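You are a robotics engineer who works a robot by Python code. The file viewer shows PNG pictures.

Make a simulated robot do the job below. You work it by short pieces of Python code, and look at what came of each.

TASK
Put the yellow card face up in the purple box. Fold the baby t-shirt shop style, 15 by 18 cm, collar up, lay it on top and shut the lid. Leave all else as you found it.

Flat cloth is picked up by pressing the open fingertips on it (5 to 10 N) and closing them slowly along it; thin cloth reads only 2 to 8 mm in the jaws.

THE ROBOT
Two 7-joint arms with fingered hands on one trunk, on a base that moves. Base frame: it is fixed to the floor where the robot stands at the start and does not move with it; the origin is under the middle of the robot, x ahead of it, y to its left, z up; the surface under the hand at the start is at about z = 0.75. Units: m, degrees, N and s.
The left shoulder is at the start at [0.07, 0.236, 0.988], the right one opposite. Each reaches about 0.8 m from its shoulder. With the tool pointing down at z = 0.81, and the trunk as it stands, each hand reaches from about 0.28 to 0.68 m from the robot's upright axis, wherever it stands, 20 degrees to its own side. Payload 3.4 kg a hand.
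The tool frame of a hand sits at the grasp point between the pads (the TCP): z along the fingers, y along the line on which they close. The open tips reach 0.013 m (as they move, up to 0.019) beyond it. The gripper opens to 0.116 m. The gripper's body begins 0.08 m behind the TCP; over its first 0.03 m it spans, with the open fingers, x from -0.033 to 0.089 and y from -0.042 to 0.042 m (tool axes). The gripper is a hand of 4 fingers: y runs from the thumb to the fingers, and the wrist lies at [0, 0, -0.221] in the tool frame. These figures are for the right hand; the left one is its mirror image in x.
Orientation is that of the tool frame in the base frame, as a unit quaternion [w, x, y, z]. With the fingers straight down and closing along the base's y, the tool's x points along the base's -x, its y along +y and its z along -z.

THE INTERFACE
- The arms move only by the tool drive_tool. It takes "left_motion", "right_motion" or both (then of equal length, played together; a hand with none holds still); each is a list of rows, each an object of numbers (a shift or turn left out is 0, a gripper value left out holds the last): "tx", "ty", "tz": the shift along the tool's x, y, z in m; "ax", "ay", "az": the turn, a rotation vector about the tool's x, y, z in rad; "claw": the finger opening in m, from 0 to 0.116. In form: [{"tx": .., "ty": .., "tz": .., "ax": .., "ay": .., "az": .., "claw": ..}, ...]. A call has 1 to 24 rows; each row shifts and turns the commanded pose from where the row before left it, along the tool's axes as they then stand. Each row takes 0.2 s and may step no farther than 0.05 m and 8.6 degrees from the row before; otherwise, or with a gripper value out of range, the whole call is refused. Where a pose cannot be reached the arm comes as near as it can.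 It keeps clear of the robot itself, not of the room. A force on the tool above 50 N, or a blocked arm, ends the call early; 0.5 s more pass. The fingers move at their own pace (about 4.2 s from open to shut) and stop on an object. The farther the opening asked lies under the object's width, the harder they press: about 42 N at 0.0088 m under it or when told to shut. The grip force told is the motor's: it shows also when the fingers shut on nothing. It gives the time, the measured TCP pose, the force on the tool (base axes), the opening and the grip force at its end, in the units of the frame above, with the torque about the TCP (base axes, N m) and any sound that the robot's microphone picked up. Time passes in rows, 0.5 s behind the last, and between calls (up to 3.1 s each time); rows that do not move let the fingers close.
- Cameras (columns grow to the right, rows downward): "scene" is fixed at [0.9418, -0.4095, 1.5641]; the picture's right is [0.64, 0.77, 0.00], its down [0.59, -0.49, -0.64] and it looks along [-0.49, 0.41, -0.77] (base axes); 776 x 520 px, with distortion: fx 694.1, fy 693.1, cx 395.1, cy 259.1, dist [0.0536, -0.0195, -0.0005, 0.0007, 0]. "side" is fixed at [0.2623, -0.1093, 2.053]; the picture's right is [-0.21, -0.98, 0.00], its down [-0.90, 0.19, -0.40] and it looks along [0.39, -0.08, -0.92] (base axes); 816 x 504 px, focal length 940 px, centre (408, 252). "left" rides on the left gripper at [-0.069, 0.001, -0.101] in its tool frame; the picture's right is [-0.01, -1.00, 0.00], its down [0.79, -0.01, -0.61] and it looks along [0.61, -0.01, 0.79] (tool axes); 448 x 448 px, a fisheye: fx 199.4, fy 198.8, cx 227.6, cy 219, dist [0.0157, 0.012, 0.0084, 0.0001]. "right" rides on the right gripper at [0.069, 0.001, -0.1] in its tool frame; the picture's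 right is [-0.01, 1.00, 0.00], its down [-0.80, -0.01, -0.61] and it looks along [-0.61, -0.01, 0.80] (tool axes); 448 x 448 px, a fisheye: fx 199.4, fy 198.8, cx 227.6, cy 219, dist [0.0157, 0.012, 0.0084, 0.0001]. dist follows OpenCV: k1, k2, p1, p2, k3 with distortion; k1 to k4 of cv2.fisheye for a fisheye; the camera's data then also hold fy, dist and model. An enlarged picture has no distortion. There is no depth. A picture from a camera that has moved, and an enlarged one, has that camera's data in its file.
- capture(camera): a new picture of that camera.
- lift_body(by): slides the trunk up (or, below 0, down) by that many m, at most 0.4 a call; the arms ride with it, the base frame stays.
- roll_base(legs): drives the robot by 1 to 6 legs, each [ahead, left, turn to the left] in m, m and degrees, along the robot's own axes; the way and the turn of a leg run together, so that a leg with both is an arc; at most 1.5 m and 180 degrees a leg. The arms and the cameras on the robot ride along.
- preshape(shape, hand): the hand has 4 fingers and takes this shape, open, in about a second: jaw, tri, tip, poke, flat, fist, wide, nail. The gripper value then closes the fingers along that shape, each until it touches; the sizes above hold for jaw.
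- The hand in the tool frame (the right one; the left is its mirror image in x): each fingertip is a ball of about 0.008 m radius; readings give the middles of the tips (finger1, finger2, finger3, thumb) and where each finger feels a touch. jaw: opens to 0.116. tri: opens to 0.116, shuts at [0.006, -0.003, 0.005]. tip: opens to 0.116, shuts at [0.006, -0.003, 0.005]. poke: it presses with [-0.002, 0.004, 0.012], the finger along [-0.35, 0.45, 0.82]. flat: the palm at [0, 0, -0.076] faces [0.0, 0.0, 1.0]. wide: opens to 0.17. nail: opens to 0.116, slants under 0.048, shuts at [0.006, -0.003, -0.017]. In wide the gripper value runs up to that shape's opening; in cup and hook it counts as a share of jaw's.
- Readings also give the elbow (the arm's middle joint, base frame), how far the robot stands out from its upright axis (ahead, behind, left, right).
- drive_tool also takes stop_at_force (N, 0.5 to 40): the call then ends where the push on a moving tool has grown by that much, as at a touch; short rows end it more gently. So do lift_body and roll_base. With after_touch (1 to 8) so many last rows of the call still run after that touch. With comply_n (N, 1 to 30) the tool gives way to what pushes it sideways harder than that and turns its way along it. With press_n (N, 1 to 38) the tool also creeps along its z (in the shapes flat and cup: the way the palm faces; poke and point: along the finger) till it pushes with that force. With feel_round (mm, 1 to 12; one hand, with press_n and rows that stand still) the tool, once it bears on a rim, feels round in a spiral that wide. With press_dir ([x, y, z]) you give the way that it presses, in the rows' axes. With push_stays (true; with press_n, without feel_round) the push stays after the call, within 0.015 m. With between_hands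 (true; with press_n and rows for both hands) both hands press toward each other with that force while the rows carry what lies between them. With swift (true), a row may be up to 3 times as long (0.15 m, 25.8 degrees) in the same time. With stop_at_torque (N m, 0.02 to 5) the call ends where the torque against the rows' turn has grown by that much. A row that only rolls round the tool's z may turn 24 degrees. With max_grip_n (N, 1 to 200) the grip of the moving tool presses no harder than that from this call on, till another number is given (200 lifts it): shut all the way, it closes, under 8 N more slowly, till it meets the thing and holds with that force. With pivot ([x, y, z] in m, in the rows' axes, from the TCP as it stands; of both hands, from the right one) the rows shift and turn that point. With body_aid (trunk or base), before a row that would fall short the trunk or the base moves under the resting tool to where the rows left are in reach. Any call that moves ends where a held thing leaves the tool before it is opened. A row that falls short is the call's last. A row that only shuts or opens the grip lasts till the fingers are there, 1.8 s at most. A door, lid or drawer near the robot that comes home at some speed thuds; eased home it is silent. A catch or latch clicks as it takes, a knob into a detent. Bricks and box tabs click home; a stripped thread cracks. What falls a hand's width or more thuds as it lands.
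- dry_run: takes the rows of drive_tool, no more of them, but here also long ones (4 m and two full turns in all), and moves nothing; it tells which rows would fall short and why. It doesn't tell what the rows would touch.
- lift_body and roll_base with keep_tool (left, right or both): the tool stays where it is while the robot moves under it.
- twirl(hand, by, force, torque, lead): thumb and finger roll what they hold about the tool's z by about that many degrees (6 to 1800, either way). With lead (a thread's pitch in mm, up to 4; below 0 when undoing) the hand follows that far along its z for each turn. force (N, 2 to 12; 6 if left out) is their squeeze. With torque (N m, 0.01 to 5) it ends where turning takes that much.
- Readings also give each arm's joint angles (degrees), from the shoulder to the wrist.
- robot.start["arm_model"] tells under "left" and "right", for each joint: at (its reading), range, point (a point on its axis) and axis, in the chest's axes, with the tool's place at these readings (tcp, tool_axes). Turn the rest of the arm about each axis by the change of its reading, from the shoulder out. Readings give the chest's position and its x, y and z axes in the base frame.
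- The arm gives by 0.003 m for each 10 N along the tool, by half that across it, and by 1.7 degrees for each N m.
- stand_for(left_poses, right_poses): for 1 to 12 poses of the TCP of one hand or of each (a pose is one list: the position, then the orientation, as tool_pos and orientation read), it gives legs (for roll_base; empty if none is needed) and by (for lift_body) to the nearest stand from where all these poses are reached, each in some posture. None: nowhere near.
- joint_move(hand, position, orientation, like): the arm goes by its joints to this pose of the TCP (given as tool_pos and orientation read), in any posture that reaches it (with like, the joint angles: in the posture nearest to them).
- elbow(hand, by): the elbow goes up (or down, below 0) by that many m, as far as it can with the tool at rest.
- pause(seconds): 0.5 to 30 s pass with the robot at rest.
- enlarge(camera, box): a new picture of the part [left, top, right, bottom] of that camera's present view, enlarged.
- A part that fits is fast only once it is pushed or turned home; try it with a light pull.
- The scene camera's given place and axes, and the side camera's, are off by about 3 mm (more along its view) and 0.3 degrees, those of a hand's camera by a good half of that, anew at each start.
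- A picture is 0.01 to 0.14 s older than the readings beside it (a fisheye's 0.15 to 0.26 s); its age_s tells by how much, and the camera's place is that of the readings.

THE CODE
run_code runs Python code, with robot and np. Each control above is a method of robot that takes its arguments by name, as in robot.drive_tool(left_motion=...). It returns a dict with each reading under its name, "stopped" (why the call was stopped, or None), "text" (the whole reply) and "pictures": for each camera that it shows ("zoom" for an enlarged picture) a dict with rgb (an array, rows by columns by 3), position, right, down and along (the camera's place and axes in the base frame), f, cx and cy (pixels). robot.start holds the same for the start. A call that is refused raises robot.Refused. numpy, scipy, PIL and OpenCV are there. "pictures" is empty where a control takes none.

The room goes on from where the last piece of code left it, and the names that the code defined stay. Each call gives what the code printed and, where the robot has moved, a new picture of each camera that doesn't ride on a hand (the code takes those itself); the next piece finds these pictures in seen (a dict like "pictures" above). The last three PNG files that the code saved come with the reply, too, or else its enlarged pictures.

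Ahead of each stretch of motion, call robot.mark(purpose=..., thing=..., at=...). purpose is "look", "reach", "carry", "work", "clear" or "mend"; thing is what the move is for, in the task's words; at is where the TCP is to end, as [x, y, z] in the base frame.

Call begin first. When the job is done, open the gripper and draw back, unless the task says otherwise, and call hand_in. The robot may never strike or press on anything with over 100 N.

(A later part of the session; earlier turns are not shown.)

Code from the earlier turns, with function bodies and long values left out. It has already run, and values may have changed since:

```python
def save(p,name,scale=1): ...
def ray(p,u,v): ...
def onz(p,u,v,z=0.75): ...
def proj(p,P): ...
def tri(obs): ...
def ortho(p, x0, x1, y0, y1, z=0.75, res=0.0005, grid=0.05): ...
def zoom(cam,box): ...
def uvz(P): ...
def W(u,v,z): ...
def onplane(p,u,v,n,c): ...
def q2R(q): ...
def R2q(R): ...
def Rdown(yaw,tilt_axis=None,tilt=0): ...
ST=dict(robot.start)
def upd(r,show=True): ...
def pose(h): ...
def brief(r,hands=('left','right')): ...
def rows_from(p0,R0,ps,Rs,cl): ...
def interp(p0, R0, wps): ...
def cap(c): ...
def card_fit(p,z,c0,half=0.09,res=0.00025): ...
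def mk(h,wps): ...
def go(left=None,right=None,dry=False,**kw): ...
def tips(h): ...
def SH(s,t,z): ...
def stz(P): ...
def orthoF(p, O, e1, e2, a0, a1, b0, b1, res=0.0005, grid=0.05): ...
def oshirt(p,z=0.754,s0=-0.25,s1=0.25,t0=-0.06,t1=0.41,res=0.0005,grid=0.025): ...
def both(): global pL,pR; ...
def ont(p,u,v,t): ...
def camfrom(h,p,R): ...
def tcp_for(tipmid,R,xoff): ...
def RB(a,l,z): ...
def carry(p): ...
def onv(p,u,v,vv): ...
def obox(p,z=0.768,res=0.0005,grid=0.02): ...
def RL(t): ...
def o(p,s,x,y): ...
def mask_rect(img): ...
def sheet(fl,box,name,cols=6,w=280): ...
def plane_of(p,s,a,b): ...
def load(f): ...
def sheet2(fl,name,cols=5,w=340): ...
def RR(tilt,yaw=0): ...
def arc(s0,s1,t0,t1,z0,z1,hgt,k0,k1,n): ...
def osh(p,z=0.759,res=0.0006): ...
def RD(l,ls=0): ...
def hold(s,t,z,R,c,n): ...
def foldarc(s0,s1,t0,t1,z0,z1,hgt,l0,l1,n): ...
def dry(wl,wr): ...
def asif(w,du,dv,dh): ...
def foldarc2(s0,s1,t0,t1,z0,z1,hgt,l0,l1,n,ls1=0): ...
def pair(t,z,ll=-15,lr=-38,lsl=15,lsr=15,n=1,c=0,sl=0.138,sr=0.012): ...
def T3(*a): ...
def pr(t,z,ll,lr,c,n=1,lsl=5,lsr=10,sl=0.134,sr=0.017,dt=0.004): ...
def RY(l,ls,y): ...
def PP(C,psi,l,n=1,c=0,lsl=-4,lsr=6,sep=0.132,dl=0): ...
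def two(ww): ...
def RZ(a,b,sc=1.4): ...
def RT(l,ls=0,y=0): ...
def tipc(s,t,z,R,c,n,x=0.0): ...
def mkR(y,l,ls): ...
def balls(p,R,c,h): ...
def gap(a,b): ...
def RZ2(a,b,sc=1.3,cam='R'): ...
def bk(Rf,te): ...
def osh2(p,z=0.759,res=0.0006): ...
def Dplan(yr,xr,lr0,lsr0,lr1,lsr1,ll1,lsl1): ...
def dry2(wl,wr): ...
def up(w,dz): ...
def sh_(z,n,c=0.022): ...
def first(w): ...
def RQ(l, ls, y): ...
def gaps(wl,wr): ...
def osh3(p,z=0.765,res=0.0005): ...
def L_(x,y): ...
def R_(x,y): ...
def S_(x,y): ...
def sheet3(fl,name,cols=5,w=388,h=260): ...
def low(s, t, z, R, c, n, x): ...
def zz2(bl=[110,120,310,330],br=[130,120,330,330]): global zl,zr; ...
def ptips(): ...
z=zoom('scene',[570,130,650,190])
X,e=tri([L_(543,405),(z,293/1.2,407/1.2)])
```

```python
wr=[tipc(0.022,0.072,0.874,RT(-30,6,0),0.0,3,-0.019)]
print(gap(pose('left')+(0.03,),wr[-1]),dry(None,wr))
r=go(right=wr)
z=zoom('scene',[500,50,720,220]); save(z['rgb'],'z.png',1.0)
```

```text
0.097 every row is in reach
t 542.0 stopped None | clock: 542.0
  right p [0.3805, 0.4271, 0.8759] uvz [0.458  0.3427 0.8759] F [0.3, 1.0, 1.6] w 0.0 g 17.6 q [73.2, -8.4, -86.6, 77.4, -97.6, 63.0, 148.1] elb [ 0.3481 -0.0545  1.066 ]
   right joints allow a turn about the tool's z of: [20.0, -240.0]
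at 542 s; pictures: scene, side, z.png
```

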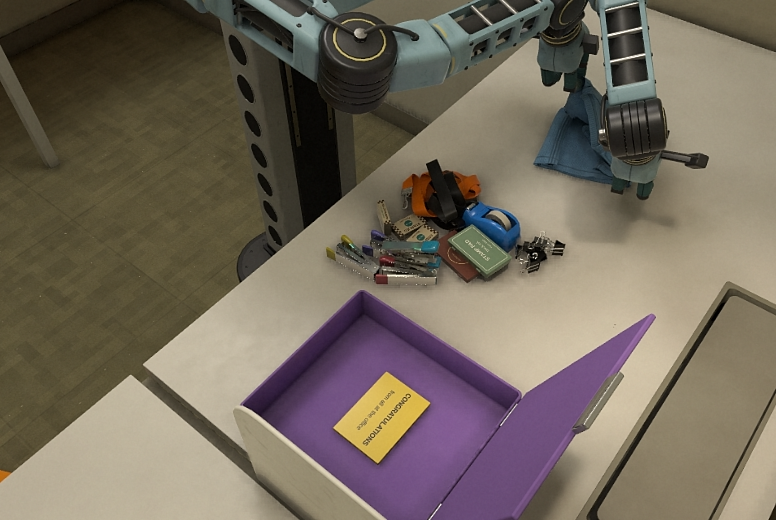

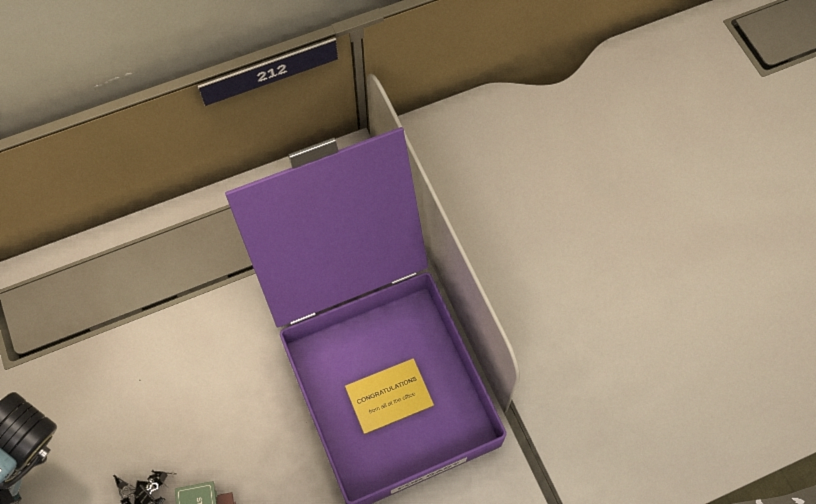

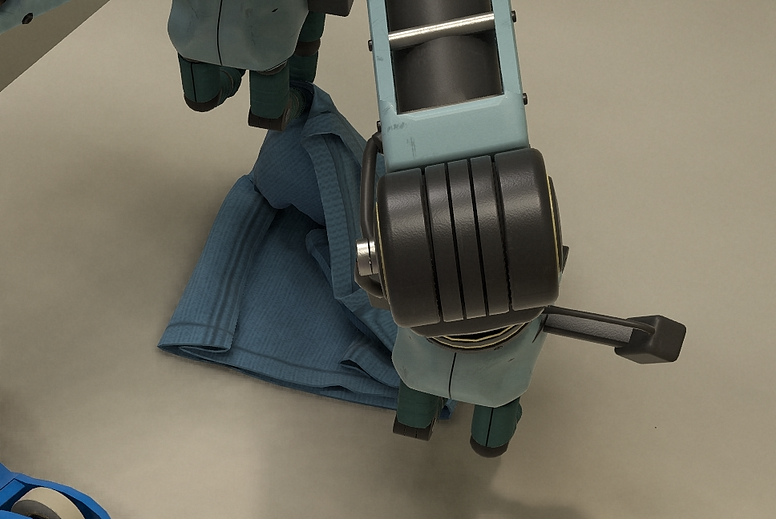

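```python
zz2(); z=zoom('scene',[570,110,660,180]); save(z,'z.png',1.2)
```

```text
at 544 s; pictures: zz.png, z.png
```

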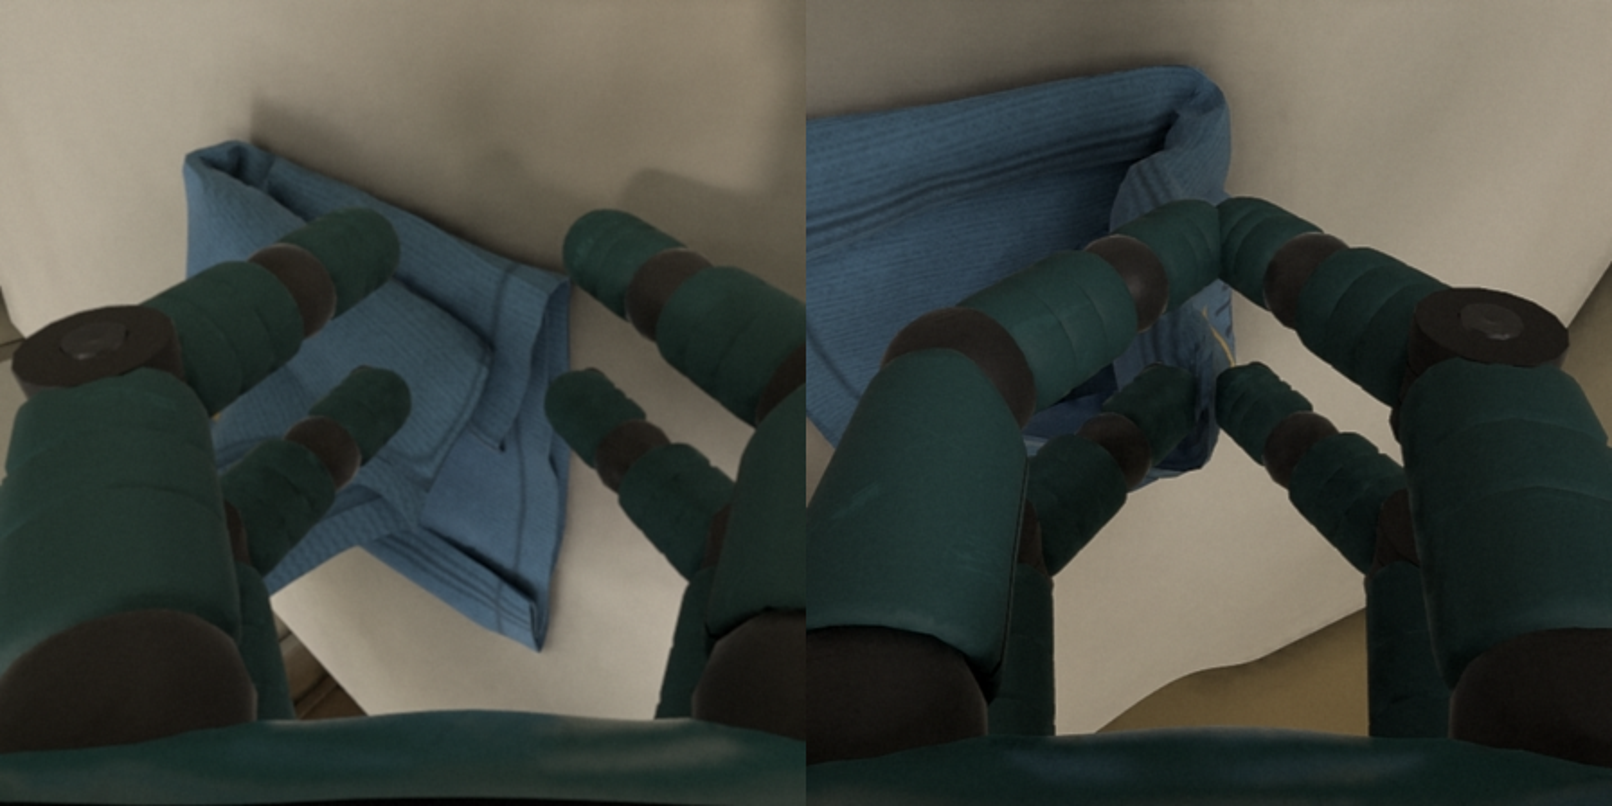

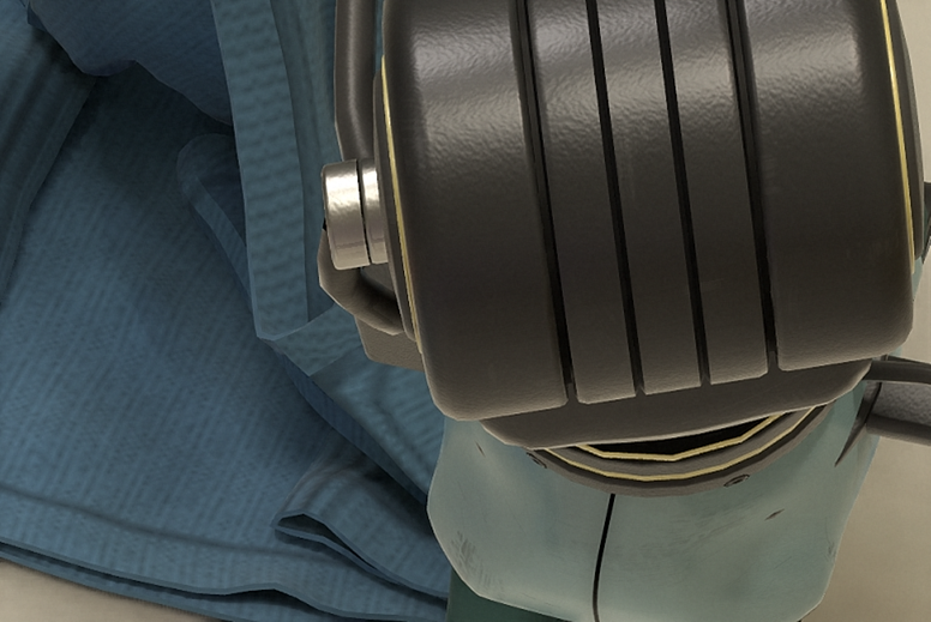

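```python
X,e=tri([L_(422,527),(z,257/1.2,337/1.2)]); print(stz(X),e)
X,e=tri([L_(430,490),(z,310/1.2,378/1.2)]); print(stz(X),e)
X,e=tri([L_(470,410),(z,425/1.2,492/1.2)]); print(stz(X),e)
X,e=tri([L_(502,452),(z,274/1.2,527/1.2)]); print('flap',stz(X),e)
for zz in (0.765,0.77,0.775,0.78): print(zz,stz(onz(*L_(489,363),zz)))
```

```text
[0.0791 0.0072 0.7963] [0.0009, 0.0009]
[0.0903 0.0083 0.7907] [0.0002, 0.0002]
[0.1165 0.0039 0.7777] [0.0007, 0.0007]
flap [0.0921 0.0012 0.7613] [0.001, 0.001]
0.765 [0.1252 0.0083 0.765 ]
0.77 [0.1288 0.0048 0.77  ]
0.775 [0.1325 0.0013 0.775 ]
0.78 [ 0.1362 -0.0022  0.78  ]
at 544 s; pictures: none, as the robot has not moved
```

```python
Rl=RT(-38,5)
wl=[low(0.113,-0.022,0.778,Rl,0.03,2,0.019),low(0.113,-0.005,0.770,Rl,0.03,2,0.019),low(0.113,0.016,0.7695,Rl,0.03,3,0.019),
    tipc(0.113,0.030,0.782,Rl,0.014,2,0.019),tipc(0.113,0.027,0.782,Rl,0.0,2,0.019),tipc(0.113,0.027,0.782,Rl,0.0,3,0.019)]
print([gap(w,pose('right')+(0,)) for w in wl],dry(wl,None))
```

```text
[0.069, 0.067, 0.053, 0.057, 0.06, 0.06] every row is in reach
at 546 s; pictures: scene, side
```

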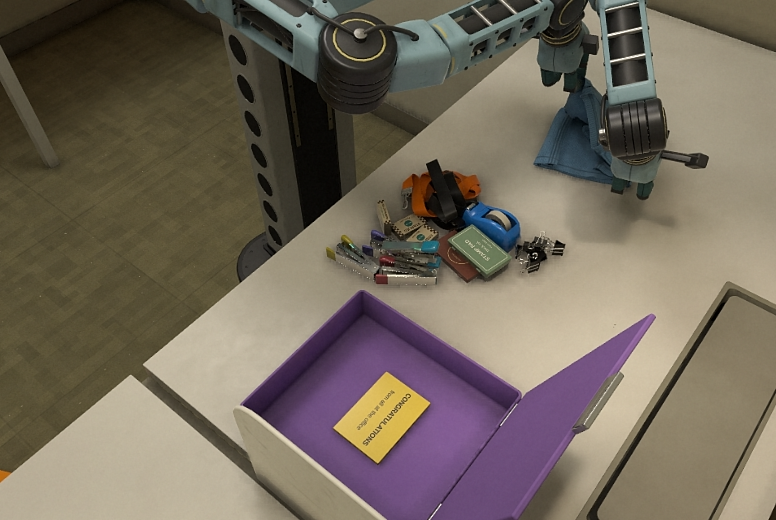

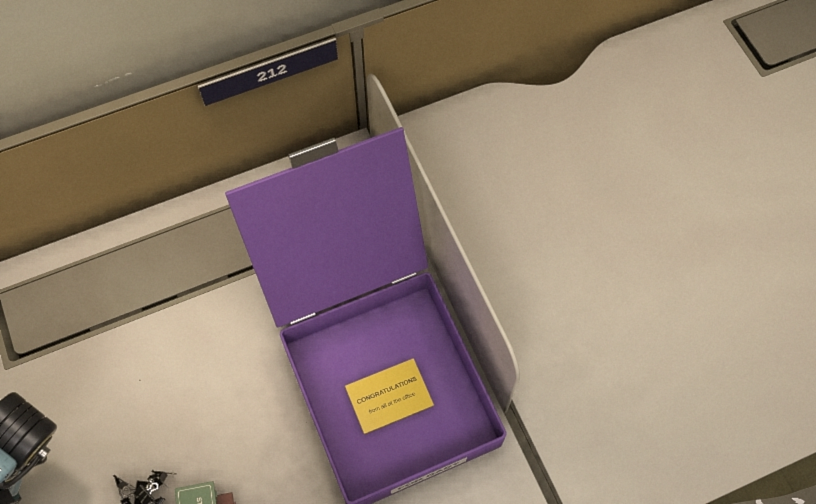

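```python
robot.mark(purpose='mend',thing='baby t-shirt: pinch the far shoulder',at=list(map(float,wl[-1][0])))
r=go(left=wl,max_grip_n=18)
```

```text
t 549.0 stopped None | clock: 549.0
  left p [0.5174, 0.4368, 0.7877] uvz [0.5941 0.3249 0.7877] F [1.0, 1.1, 0.3] w 0.0 g 18.0 q [79.0, 22.0, -106.5, 69.5, -107.9, 102.3, -14.4] elb [0.4411 0.4174 1.083 ]
   left joints allow a turn about the tool's z of: [150.0, -190.0]
at 549 s; pictures: scene, side
```

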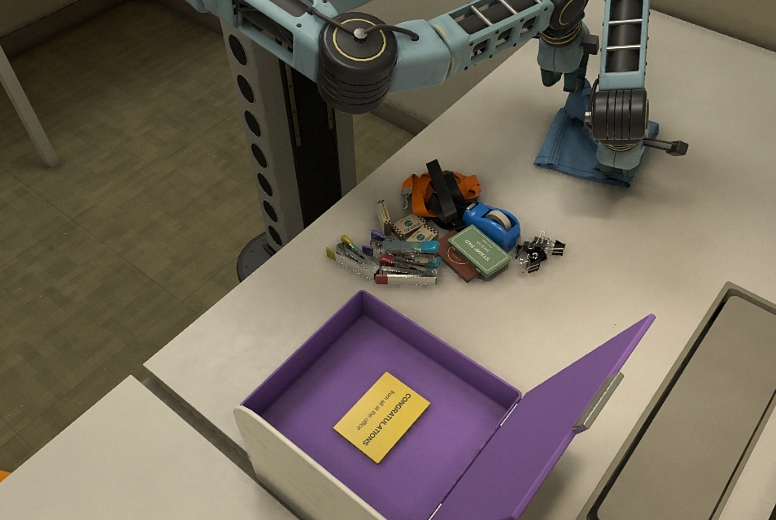

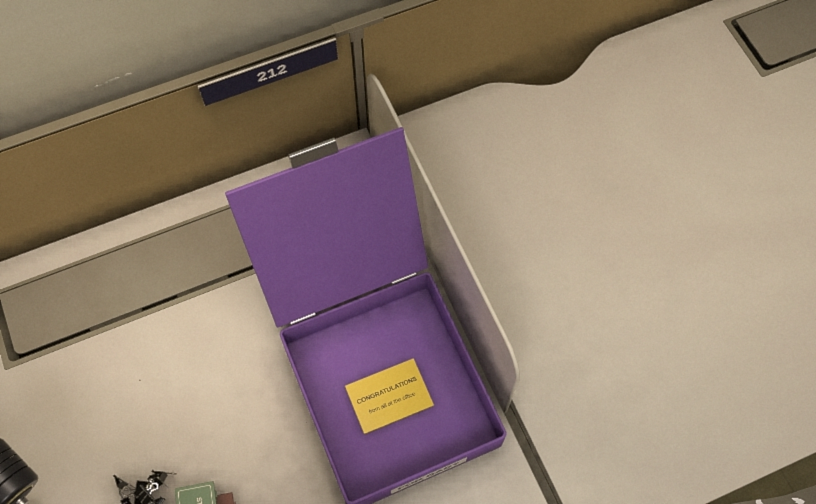

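```python
zz2(); ptips()
```

```text
left [array([0.151 , 0.0322, 0.789 ]), array([0.1128, 0.0333, 0.7857]), array([0.1139, 0.0217, 0.7766]), array([0.1511, 0.0232, 0.7844])]
right [array([-0.0166,  0.077 ,  0.8714]), array([0.0211, 0.0789, 0.8763]), array([0.0228, 0.0648, 0.868 ]), array([-0.0165,  0.0688,  0.8674])]
at 550 s; pictures: zz.png
```

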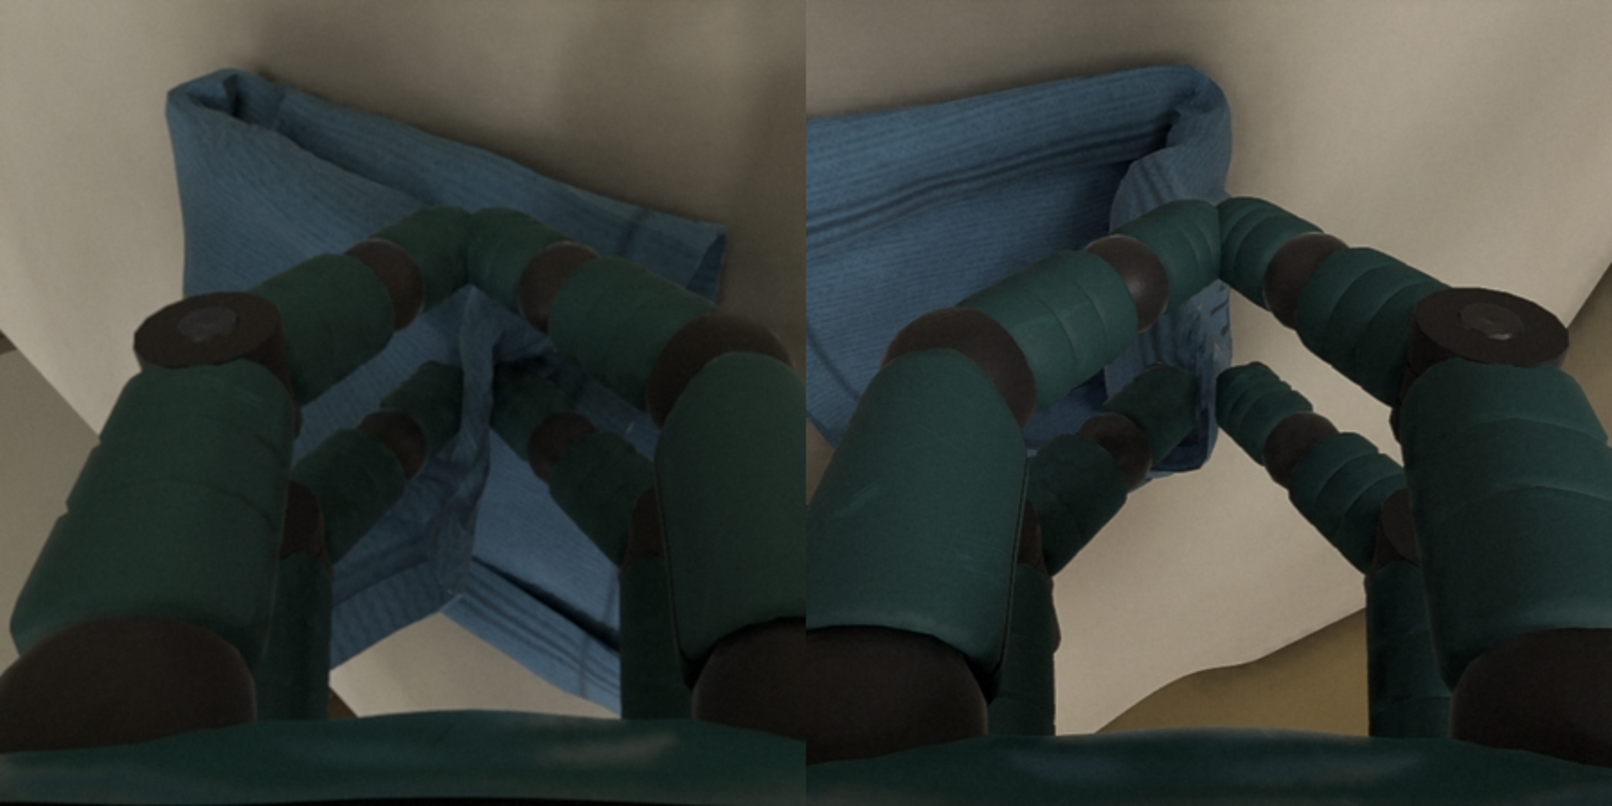

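```python
wl=[tipc(0.128,0.045,0.83,RT(-32,5),0,3,0.019),tipc(0.140,0.09,0.875,RT(-22,4),0,2,0.019),tipc(0.143,0.145,0.89,RT(-10,3),0,2,0.019)]
wr=[tipc(0.018,0.075,0.872,RT(-28,5,0),0,3,-0.019),tipc(0.016,0.10,0.876,RT(-22,4,0),0,2,-0.019),tipc(0.016,0.142,0.88,RT(-12,2,0),0,2,-0.019)]
print(gaps(wl,wr),dry2(wl,wr))
wl2=[tipc(0.143,0.21,0.875,RT(2,3),0,2,0.019),tipc(0.143,0.265,0.835,RT(12,3),0,2,0.019),tipc(0.143,0.300,0.785,RT(20,3),0,3,0.019)]
wr2=[tipc(0.016,0.20,0.866,RT(0,0,2),0,2,-0.019),tipc(0.016,0.25,0.83,RT(8,0,4),0,2,-0.019),tipc(0.016,0.280,0.785,RT(14,0,6),0,3,-0.019)]
print([gap(a,b) for a,b in zip(wl2,wr2)])
print(ST['robot x, y, heading'])
for du,dv,dh in [(0,0.124,22),(0,0.124,12),(0.02,0.15,15),(0.0,0.18,15),(0.02,0.1,20)]:
    a=asif([wl[-1]]+wl2,du,dv,dh); b=asif([wr[-1]]+wr2,du,dv,dh)
    a[0]=a[0][:3]+(12,); b[0]=b[0][:3]+(12,)
    print(du,dv,dh,dry2(a,b))
```

```text
7 7 [0.058, 0.056, 0.049, 0.041, 0.041, 0.04, 0.041] right hand would fall short: row 6, 7 (row 6: joint 2 at its end (1 is at the shoulder); short by 0.013 m and 3.0 degrees; no clear posture reaches the last pose from here; it does with the base 0.071 m ahead and 0.071 to the left; it does with the tool turned by [28.0, 12.0, 1.0] degrees about the base axes; with body_aid the robot looks for a place from which the rows are in reach)
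[0.037, 0.04, 0.043]
[0.0228, 0.1831, 0.9]
19 19 0 0.124 22 right hand would fall short: row 17, 18, 19 (row 17: joint 2 at its end (1 is at the shoulder); short by 0.009 m and 1.0 degrees; no clear posture reaches the last pose from here; it does with the base 0.071 m ahead and 0.071 to the left; it does with the tool turned by [12.0, -9.0, 2.0] degrees about the base axes; with body_aid the robot looks for a place from which the rows are in reach)
19 19 0 0.124 12 right hand would fall short: row 15, 16, 17, 18, 19 (row 15: joint 2 at its end (1 is at the shoulder); short by 0.005 m and 1.0 degrees; no clear posture reaches the last pose from here; it does with the base 0.0 m ahead and 0.1 to the left and the trunk moved by -0.15; with body_aid the robot looks for a place from which the rows are in reach)
19 19 0.02 0.15 15 right hand would fall short: row 17, 18, 19 (row 17: joint 2 at its end (1 is at the shoulder); short by 0.018 m and 2.0 degrees; no clear posture reaches the last pose from here; it does with the base 0.071 m ahead and 0.071 to the left; it does with the tool turned by [29.0, 7.0, -1.0] degrees about the base axes; with body_aid the robot looks for a place from which the rows are in reach)
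19 19 0.0 0.18 15 right hand would fall short: row 18, 19 (row 18: the arm would meet the robot's body; short by 0.011 m and 1.0 degrees; no clear posture reaches the last pose from here; it does with the base 0.071 m ahead and 0.071 to the left; it does with the tool turned by [15.0, 4.0, 0.0] degrees about the base axes; with body_aid the robot looks for a place from which the rows are in reach)
19 19 0.02 0.1 20 right hand would fall short: row 16, 17, 18, 19 (row 16: the arm would meet the robot's body; short by 0.023 m and 3.0 degrees; no clear posture reaches the last pose from here; it does with the base 0.0 m ahead and 0.1 to the left; it does with the tool turned by [30.0, 5.0, -1.0] degrees about the base axes; with body_aid the robot looks for a place from which the rows are in reach)
at 552 s; pictures: scene, side
```

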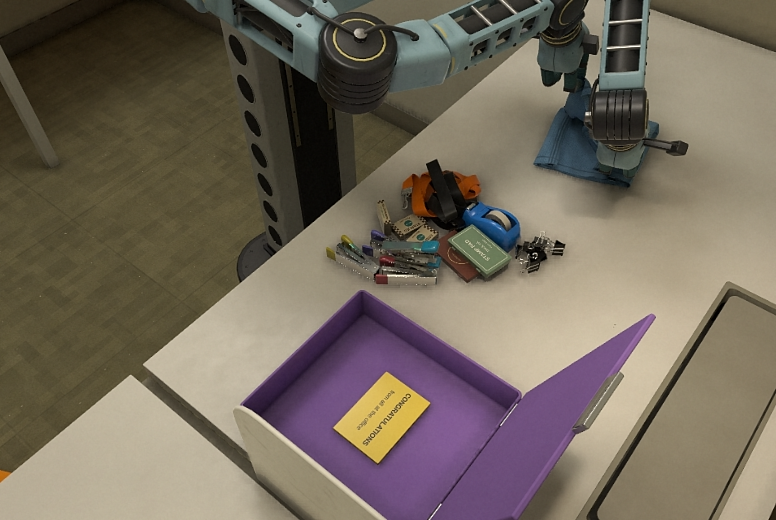

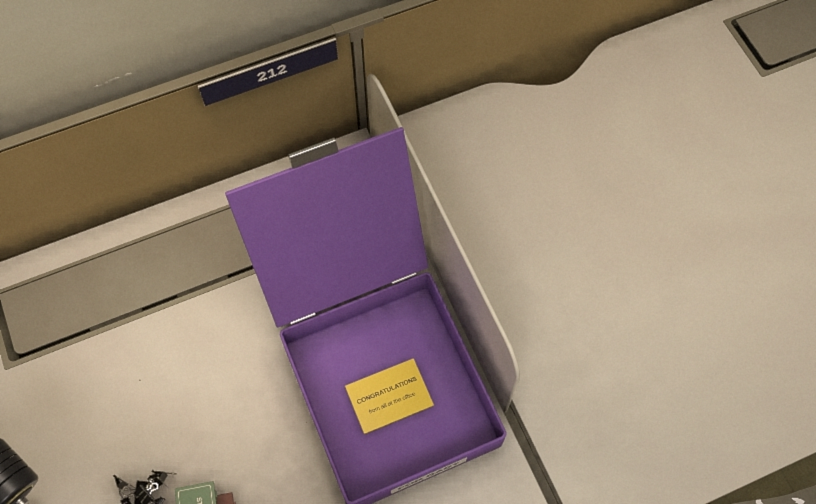

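```python
wl=[tipc(0.128,0.045,0.83,RT(-32,5),0,3,0.019),tipc(0.140,0.085,0.873,RT(-25,4),0,2,0.019),tipc(0.143,0.13,0.888,RT(-18,3),0,2,0.019)]
wr=[tipc(0.018,0.075,0.872,RT(-29,4,0),0,3,-0.019),tipc(0.016,0.095,0.876,RT(-27,2,0),0,2,-0.019),tipc(0.016,0.125,0.88,RT(-24,0,0),0,2,-0.019)]
print(gaps(wl,wr),dry2(wl,wr))
wl2=[tipc(0.143,0.21,0.875,RT(-4,3),0,3,0.019),tipc(0.143,0.265,0.835,RT(7,3),0,2,0.019),tipc(0.143,0.300,0.785,RT(16,3),0,3,0.019)]
wr2=[tipc(0.016,0.20,0.866,RT(-12,-1,2),0,3,-0.019),tipc(0.016,0.25,0.83,RT(-3,-2,4),0,2,-0.019),tipc(0.016,0.280,0.785,RT(4,-3,6),0,3,-0.019)]
print([gap(a,b) for a,b in zip(wl2,wr2)])
for du,dv,dh in [(0,0.124,22),(0,0.15,22),(0,0.17,18)]:
    a=asif([wl[-1]]+wl2,du,dv,dh); b=asif([wr[-1]]+wr2,du,dv,dh)
    a[0]=a[0][:3]+(12,); b[0]=b[0][:3]+(12,)
    print(du,dv,dh,dry2(a,b))
```

```text
7 7 [0.057, 0.055, 0.047, 0.037, 0.036, 0.036, 0.039] right hand would fall short: row 7 (row 7: the arm would meet the robot's body; short by 0.009 m and 1.0 degrees; no clear posture reaches the last pose from here; it does with the base 0.071 m ahead and 0.071 to the left; it does with the tool turned by [14.0, 6.0, 0.0] degrees about the base axes; with body_aid the robot looks for a place from which the rows are in reach)
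[0.04, 0.041, 0.044]
20 20 0 0.124 22 right hand would fall short: row 20 (row 20: the arm would meet the robot's body; short by 0.011 m and 2.0 degrees; no clear posture reaches the last pose from here; it does with the base 0.071 m ahead and 0.071 to the left; it does with the tool turned by [15.0, 2.0, -1.0] degrees about the base axes; with body_aid the robot looks for a place from which the rows are in reach)
20 20 0 0.15 22 every row is in reach
20 20 0 0.17 18 every row is in reach
at 554 s; pictures: scene, side
```

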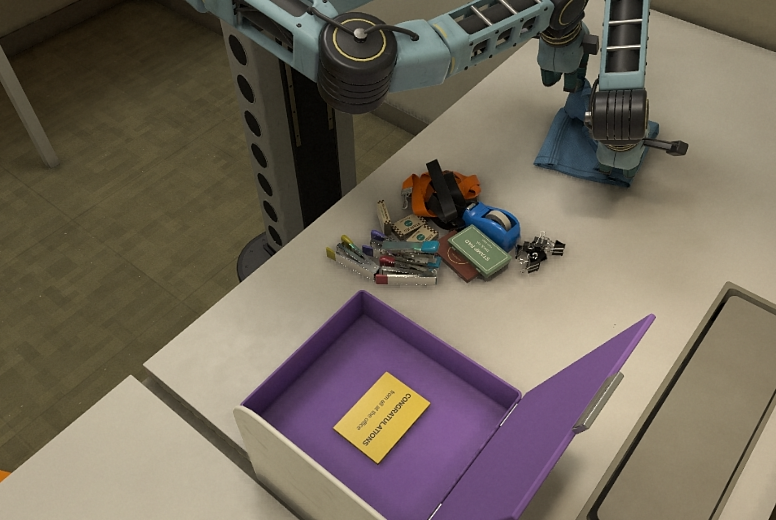

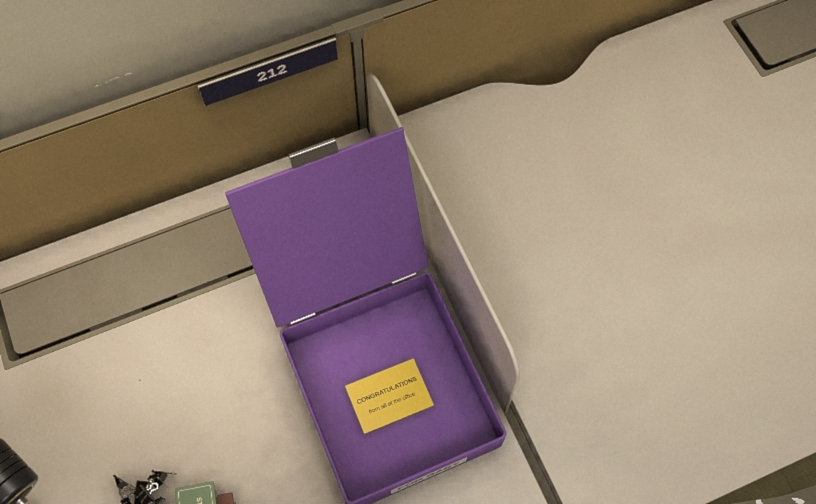

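```python
wl=[tipc(0.128,0.045,0.83,RT(-32,5),0,3,0.019),tipc(0.138,0.078,0.868,RT(-24,4),0,2,0.019),tipc(0.143,0.112,0.886,RT(-17,3),0,2,0.019)]
wr=[tipc(0.018,0.075,0.872,RT(-29,4,0),0,3,-0.019),tipc(0.016,0.088,0.875,RT(-28,2,0),0,2,-0.019),tipc(0.016,0.105,0.878,RT(-26,0,0),0,2,-0.019)]
g=gaps(wl,wr); d=dry2(wl,wr); print(g,d)
if 'every row' in d:
    robot.mark(purpose='mend',thing='baby t-shirt: open the top half',at=list(map(float,wr[-1][0])))
    r=go(left=wl,right=wr)
    z=zoom('scene',[500,20,740,200]); save(z['rgb'],'z.png',1.0)
```

```text
7 7 [0.057, 0.055, 0.047, 0.035, 0.034, 0.036, 0.042] every row is in reach
t 557.9 stopped None | clock: 557.9
  left p [0.5111, 0.5278, 0.892] uvz [0.6061 0.4153 0.892 ] F [0.3, 0.2, -0.2] w 0.0 g 17.9 q [90.4, 55.4, -96.7, 94.6, -101.0, 97.1, -27.6] elb [0.3888 0.5618 1.139 ]
  right p [0.3626, 0.4557, 0.8825] uvz [0.4462 0.3743 0.8825] F [0.6, 0.9, 0.7] w 0.0 g 18.6 q [75.2, -19.4, -85.8, 64.3, -93.1, 69.5, 147.8] elb [ 0.3434 -0.0025  1.08  ]
   left joints allow a turn about the tool's z of: [140.0, -200.0]
   right joints allow a turn about the tool's z of: [20.0, -320.0]
at 558 s; pictures: scene, side, z.png
```

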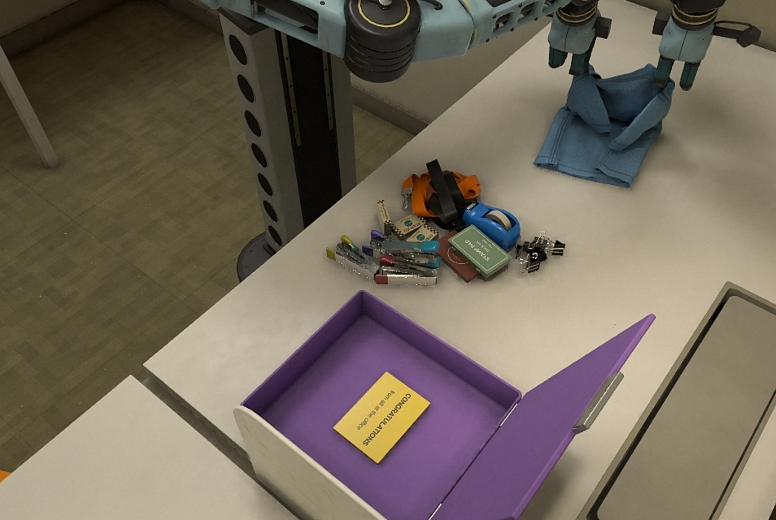

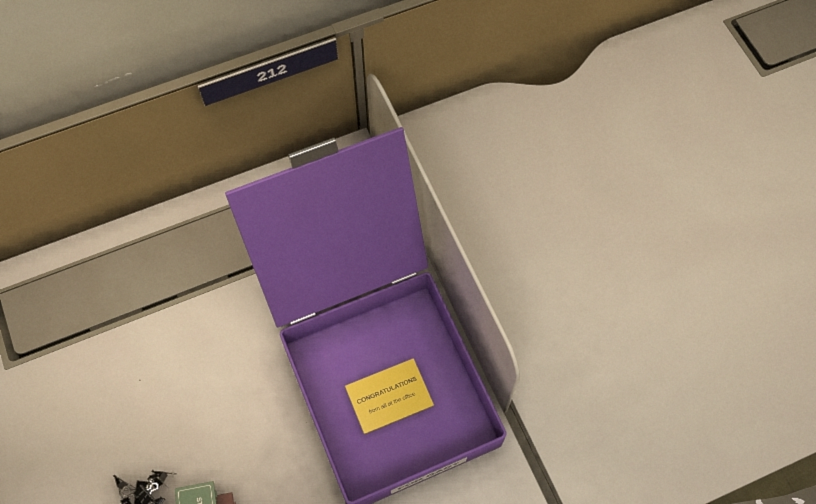

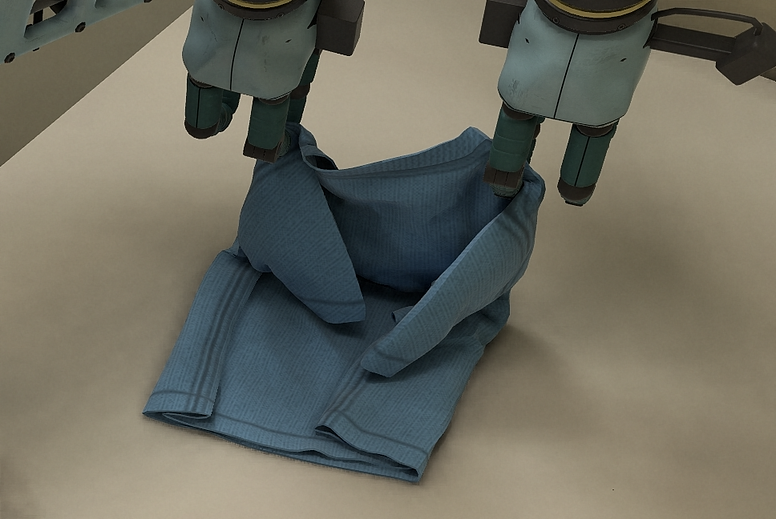

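```python
r=brief(robot.roll_base(legs=[[0.0,0.15,20]],keep_tool='both'))
print(ST['robot x, y, heading'],uvz([*ST['robot x, y, heading'][:2],0]))
CMD={}
wl2=[tipc(0.143,0.165,0.887,RT(-10,3),0,2,0.019),tipc(0.142,0.22,0.87,RT(-3,3),0,2,0.019),tipc(0.141,0.268,0.832,RT(4,3),0,2,0.019),tipc(0.140,0.295,0.79,RT(10,3),0,3,0.019)]
wr2=[tipc(0.016,0.155,0.878,RT(-19,-1,1),0,2,-0.019),tipc(0.016,0.205,0.862,RT(-12,-1,2),0,2,-0.019),tipc(0.016,0.25,0.828,RT(-3,-2,4),0,2,-0.019),tipc(0.016,0.276,0.79,RT(4,-3,6),0,3,-0.019)]
print(gaps(wl2,wr2),dry2(wl2,wr2))
z=zoom('scene',[500,20,740,200]); save(z['rgb'],'z.png',1.0)
```

```text
t 563.8 stopped None | clock: 563.8
  left p [0.5064, 0.5367, 0.8927] uvz [0.6032 0.425  0.8927] F [-0.2, 0.3, -0.4] w 0.0 g 17.9 q [87.9, -8.5, -94.6, 44.9, -100.6, 97.9, -33.5] elb [0.3635 0.5475 1.129 ]
  right p [0.3591, 0.4621, 0.8828] uvz [0.444  0.3812 0.8828] F [0.4, 1.0, 1.5] w 0.0 g 18.7 q [72.4, 40.9, -82.5, 117.7, -95.7, 67.4, 161.1] elb [ 0.4114 -0.0142  1.077 ]
[-0.0057, 0.3342, 21.5] [0.061  0.3286 0.    ]
9 9 [0.042, 0.041, 0.042, 0.042, 0.04, 0.037, 0.036, 0.035, 0.033] every row is in reach
at 564 s; pictures: scene, side, z.png
```

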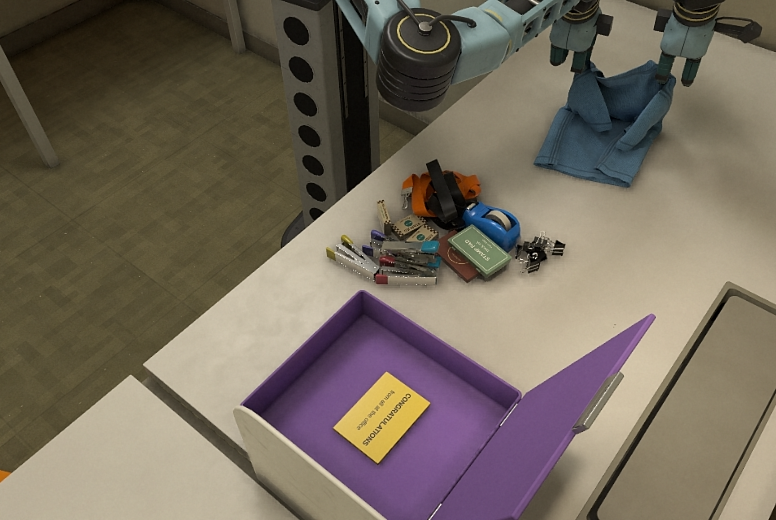

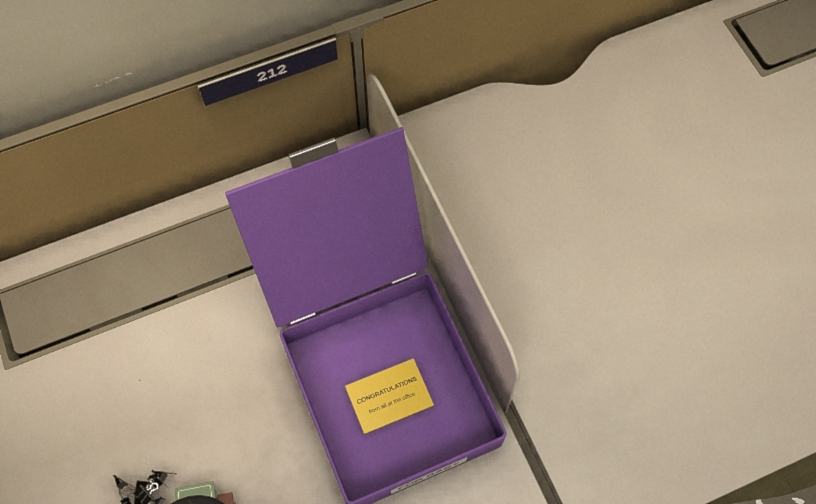

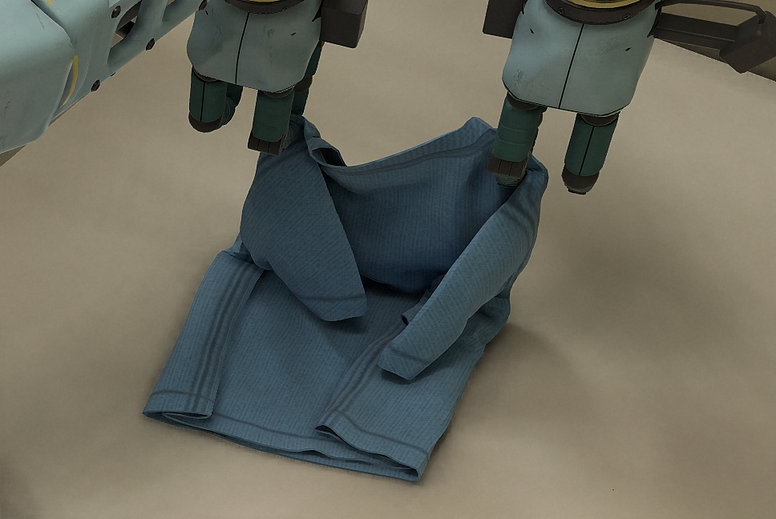

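```python
robot.mark(purpose='mend',thing='baby t-shirt: lay the top half back flat',at=list(map(float,wr2[-1][0])))
r=go(left=wl2[:3],right=wr2[:3])
z=zoom('scene',[500,20,740,200]); save(z['rgb'],'z.png',1.0)
```

```text
t 565.8 stopped None | clock: 565.8
  left p [0.4441, 0.6749, 0.838] uvz [0.5697 0.5728 0.838 ] F [-1.1, -0.2, -0.6] w 0.0 g 17.7 q [79.2, 36.4, -88.9, 83.7, -98.1, 78.5, -40.3] elb [0.2957 0.746  1.097 ]
  right p [0.3035, 0.591, 0.8337] uvz [0.4152 0.5186 0.8337] F [-0.2, 1.1, 0.4] w 0.0 g 17.9 q [77.5, -5.6, -92.7, 78.7, -99.6, 83.4, 168.8] elb [0.4202 0.2043 1.082 ]
   left joints allow a turn about the tool's z of: [130.0, -210.0]
   right joints allow a turn about the tool's z of: [0.0, -340.0]
at 566 s; pictures: scene, side, z.png
```

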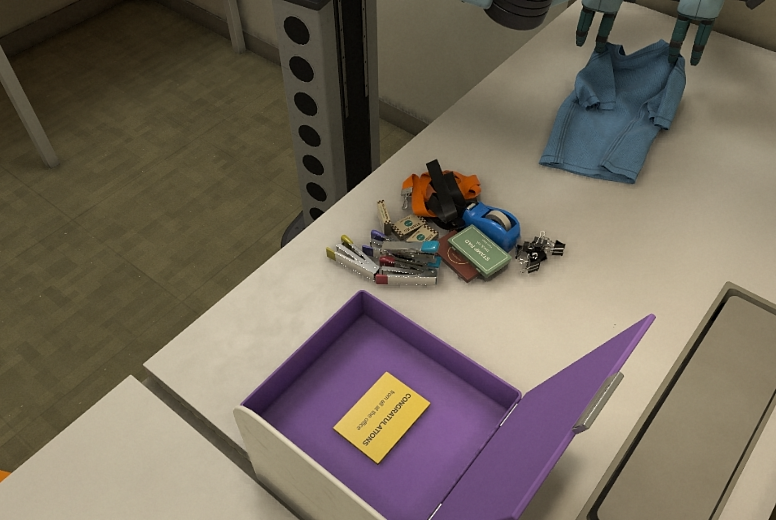

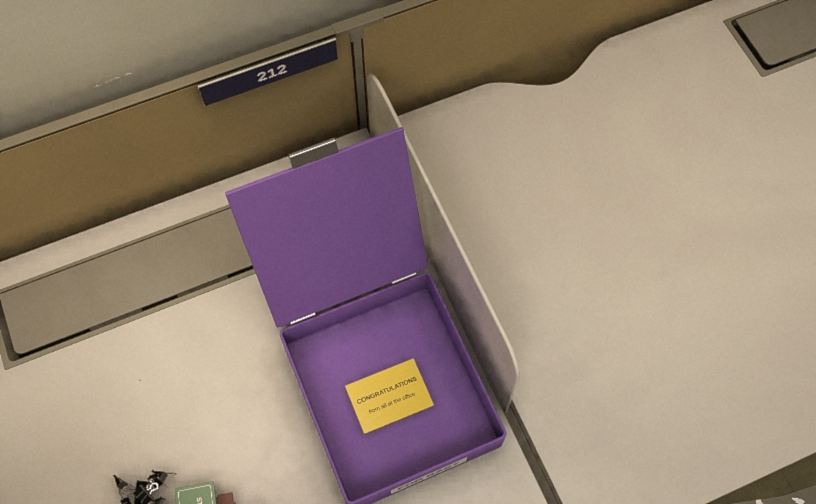

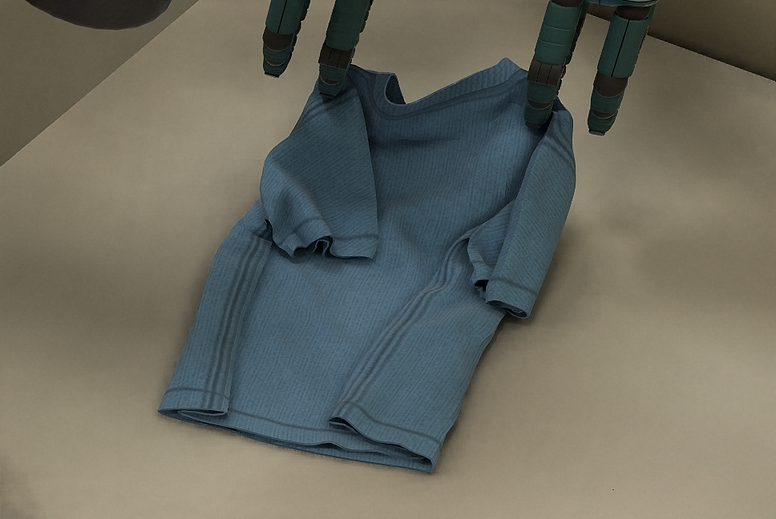

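```python
Rr=RT(3,-3,7); Rl=RT(8,3)
wr=[tipc(0.016,0.272,0.80,Rr,0,2,-0.019),tipc(0.016,0.282,0.777,Rr,0,2,-0.019),tipc(0.016,0.284,0.777,Rr,0.03,3,-0.019),tipc(0.016,0.288,0.779,Rr,0.036,3,-0.019)]
wl=[tipc(0.139,0.290,0.80,Rl,0,2,0.019),tipc(0.138,0.300,0.777,Rl,0,2,0.019),tipc(0.138,0.304,0.777,Rl,0.03,3,0.019),tipc(0.138,0.310,0.779,Rl,0.036,3,0.019)]
g=gaps(wl,wr); d=dry2(wl,wr); print(g,d)
if 'every row' in d:
    r=go(left=wl,right=wr)
    z=zoom('scene',[500,20,740,200]); save(z['rgb'],'z.png',1.0)
```

```text
10 10 [0.034, 0.031, 0.03, 0.03, 0.03, 0.03, 0.031, 0.031, 0.031, 0.032] every row is in reach
t 571.0 stopped None | clock: 571.0
  left p [0.4245, 0.7123, 0.7847] uvz [0.558  0.6134 0.7847] F [-0.6, 0.4, -1.0] w 0.036 g 0.1 q [72.4, 42.5, -88.7, 82.0, -97.2, 69.9, -48.8] elb [0.2693 0.7667 1.075 ]
  right p [0.2885, 0.6253, 0.7846] uvz [0.4074 0.5552 0.7846] F [-0.7, 1.3, 0.0] w 0.0364 g 0.1 q [73.0, -21.9, -97.8, 54.2, -100.0, 83.4, 158.9] elb [0.3765 0.2704 1.067 ]
   left joints allow a turn about the tool's z of: [120.0, -220.0]
   right joints allow a turn about the tool's z of: [10.0, -330.0]
at 571 s; pictures: scene, side, z.png
```

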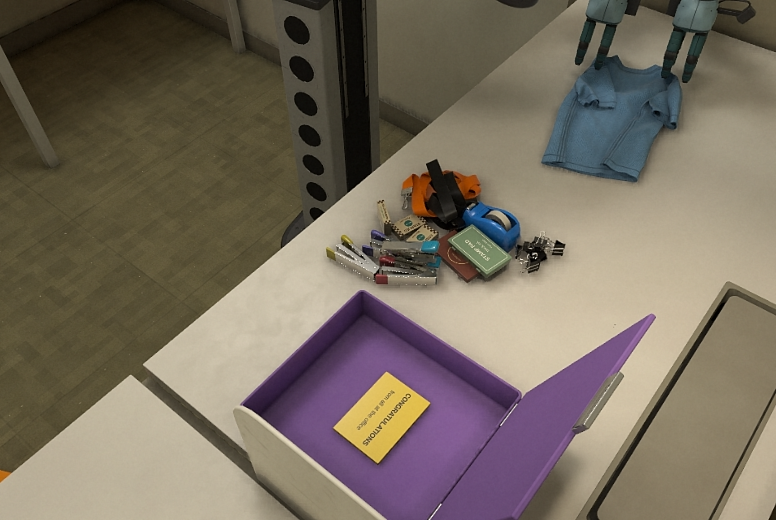

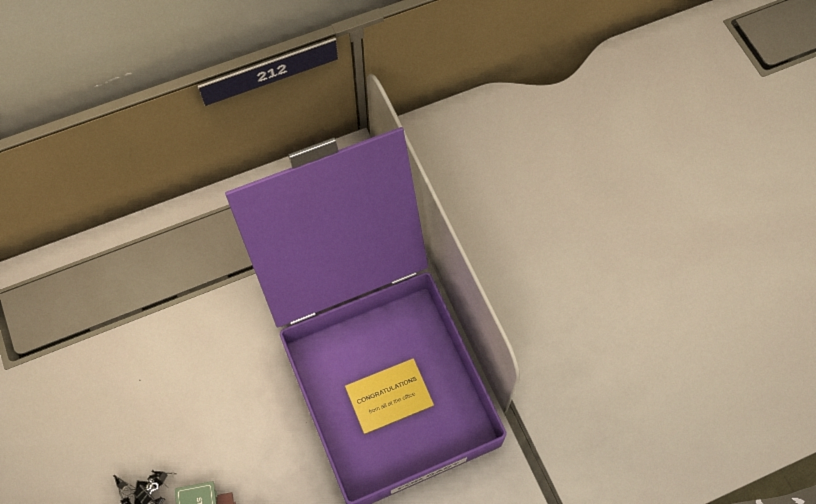

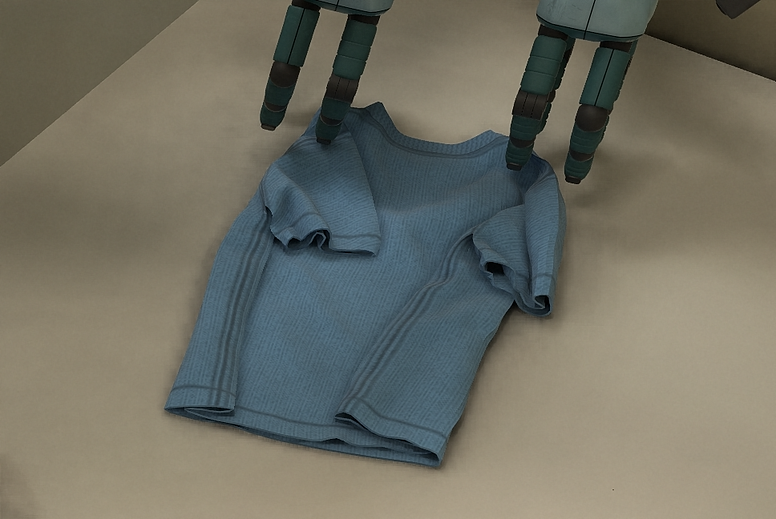

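```python
zz2([70,110,400,340],[50,110,380,340]); ptips()
save(osh(z,0.76),'o.png',1.4)
```

```text
left [array([0.1764, 0.3379, 0.777 ]), array([0.1378, 0.3373, 0.7767]), array([0.1374, 0.287 , 0.7841]), array([0.1748, 0.2851, 0.7844])]
right [array([-0.0244,  0.3107,  0.7804]), array([0.0129, 0.3145, 0.7775]), array([0.0186, 0.2628, 0.7793]), array([-0.0193,  0.2591,  0.7816])]
at 571 s; pictures: zz.png, o.png
```

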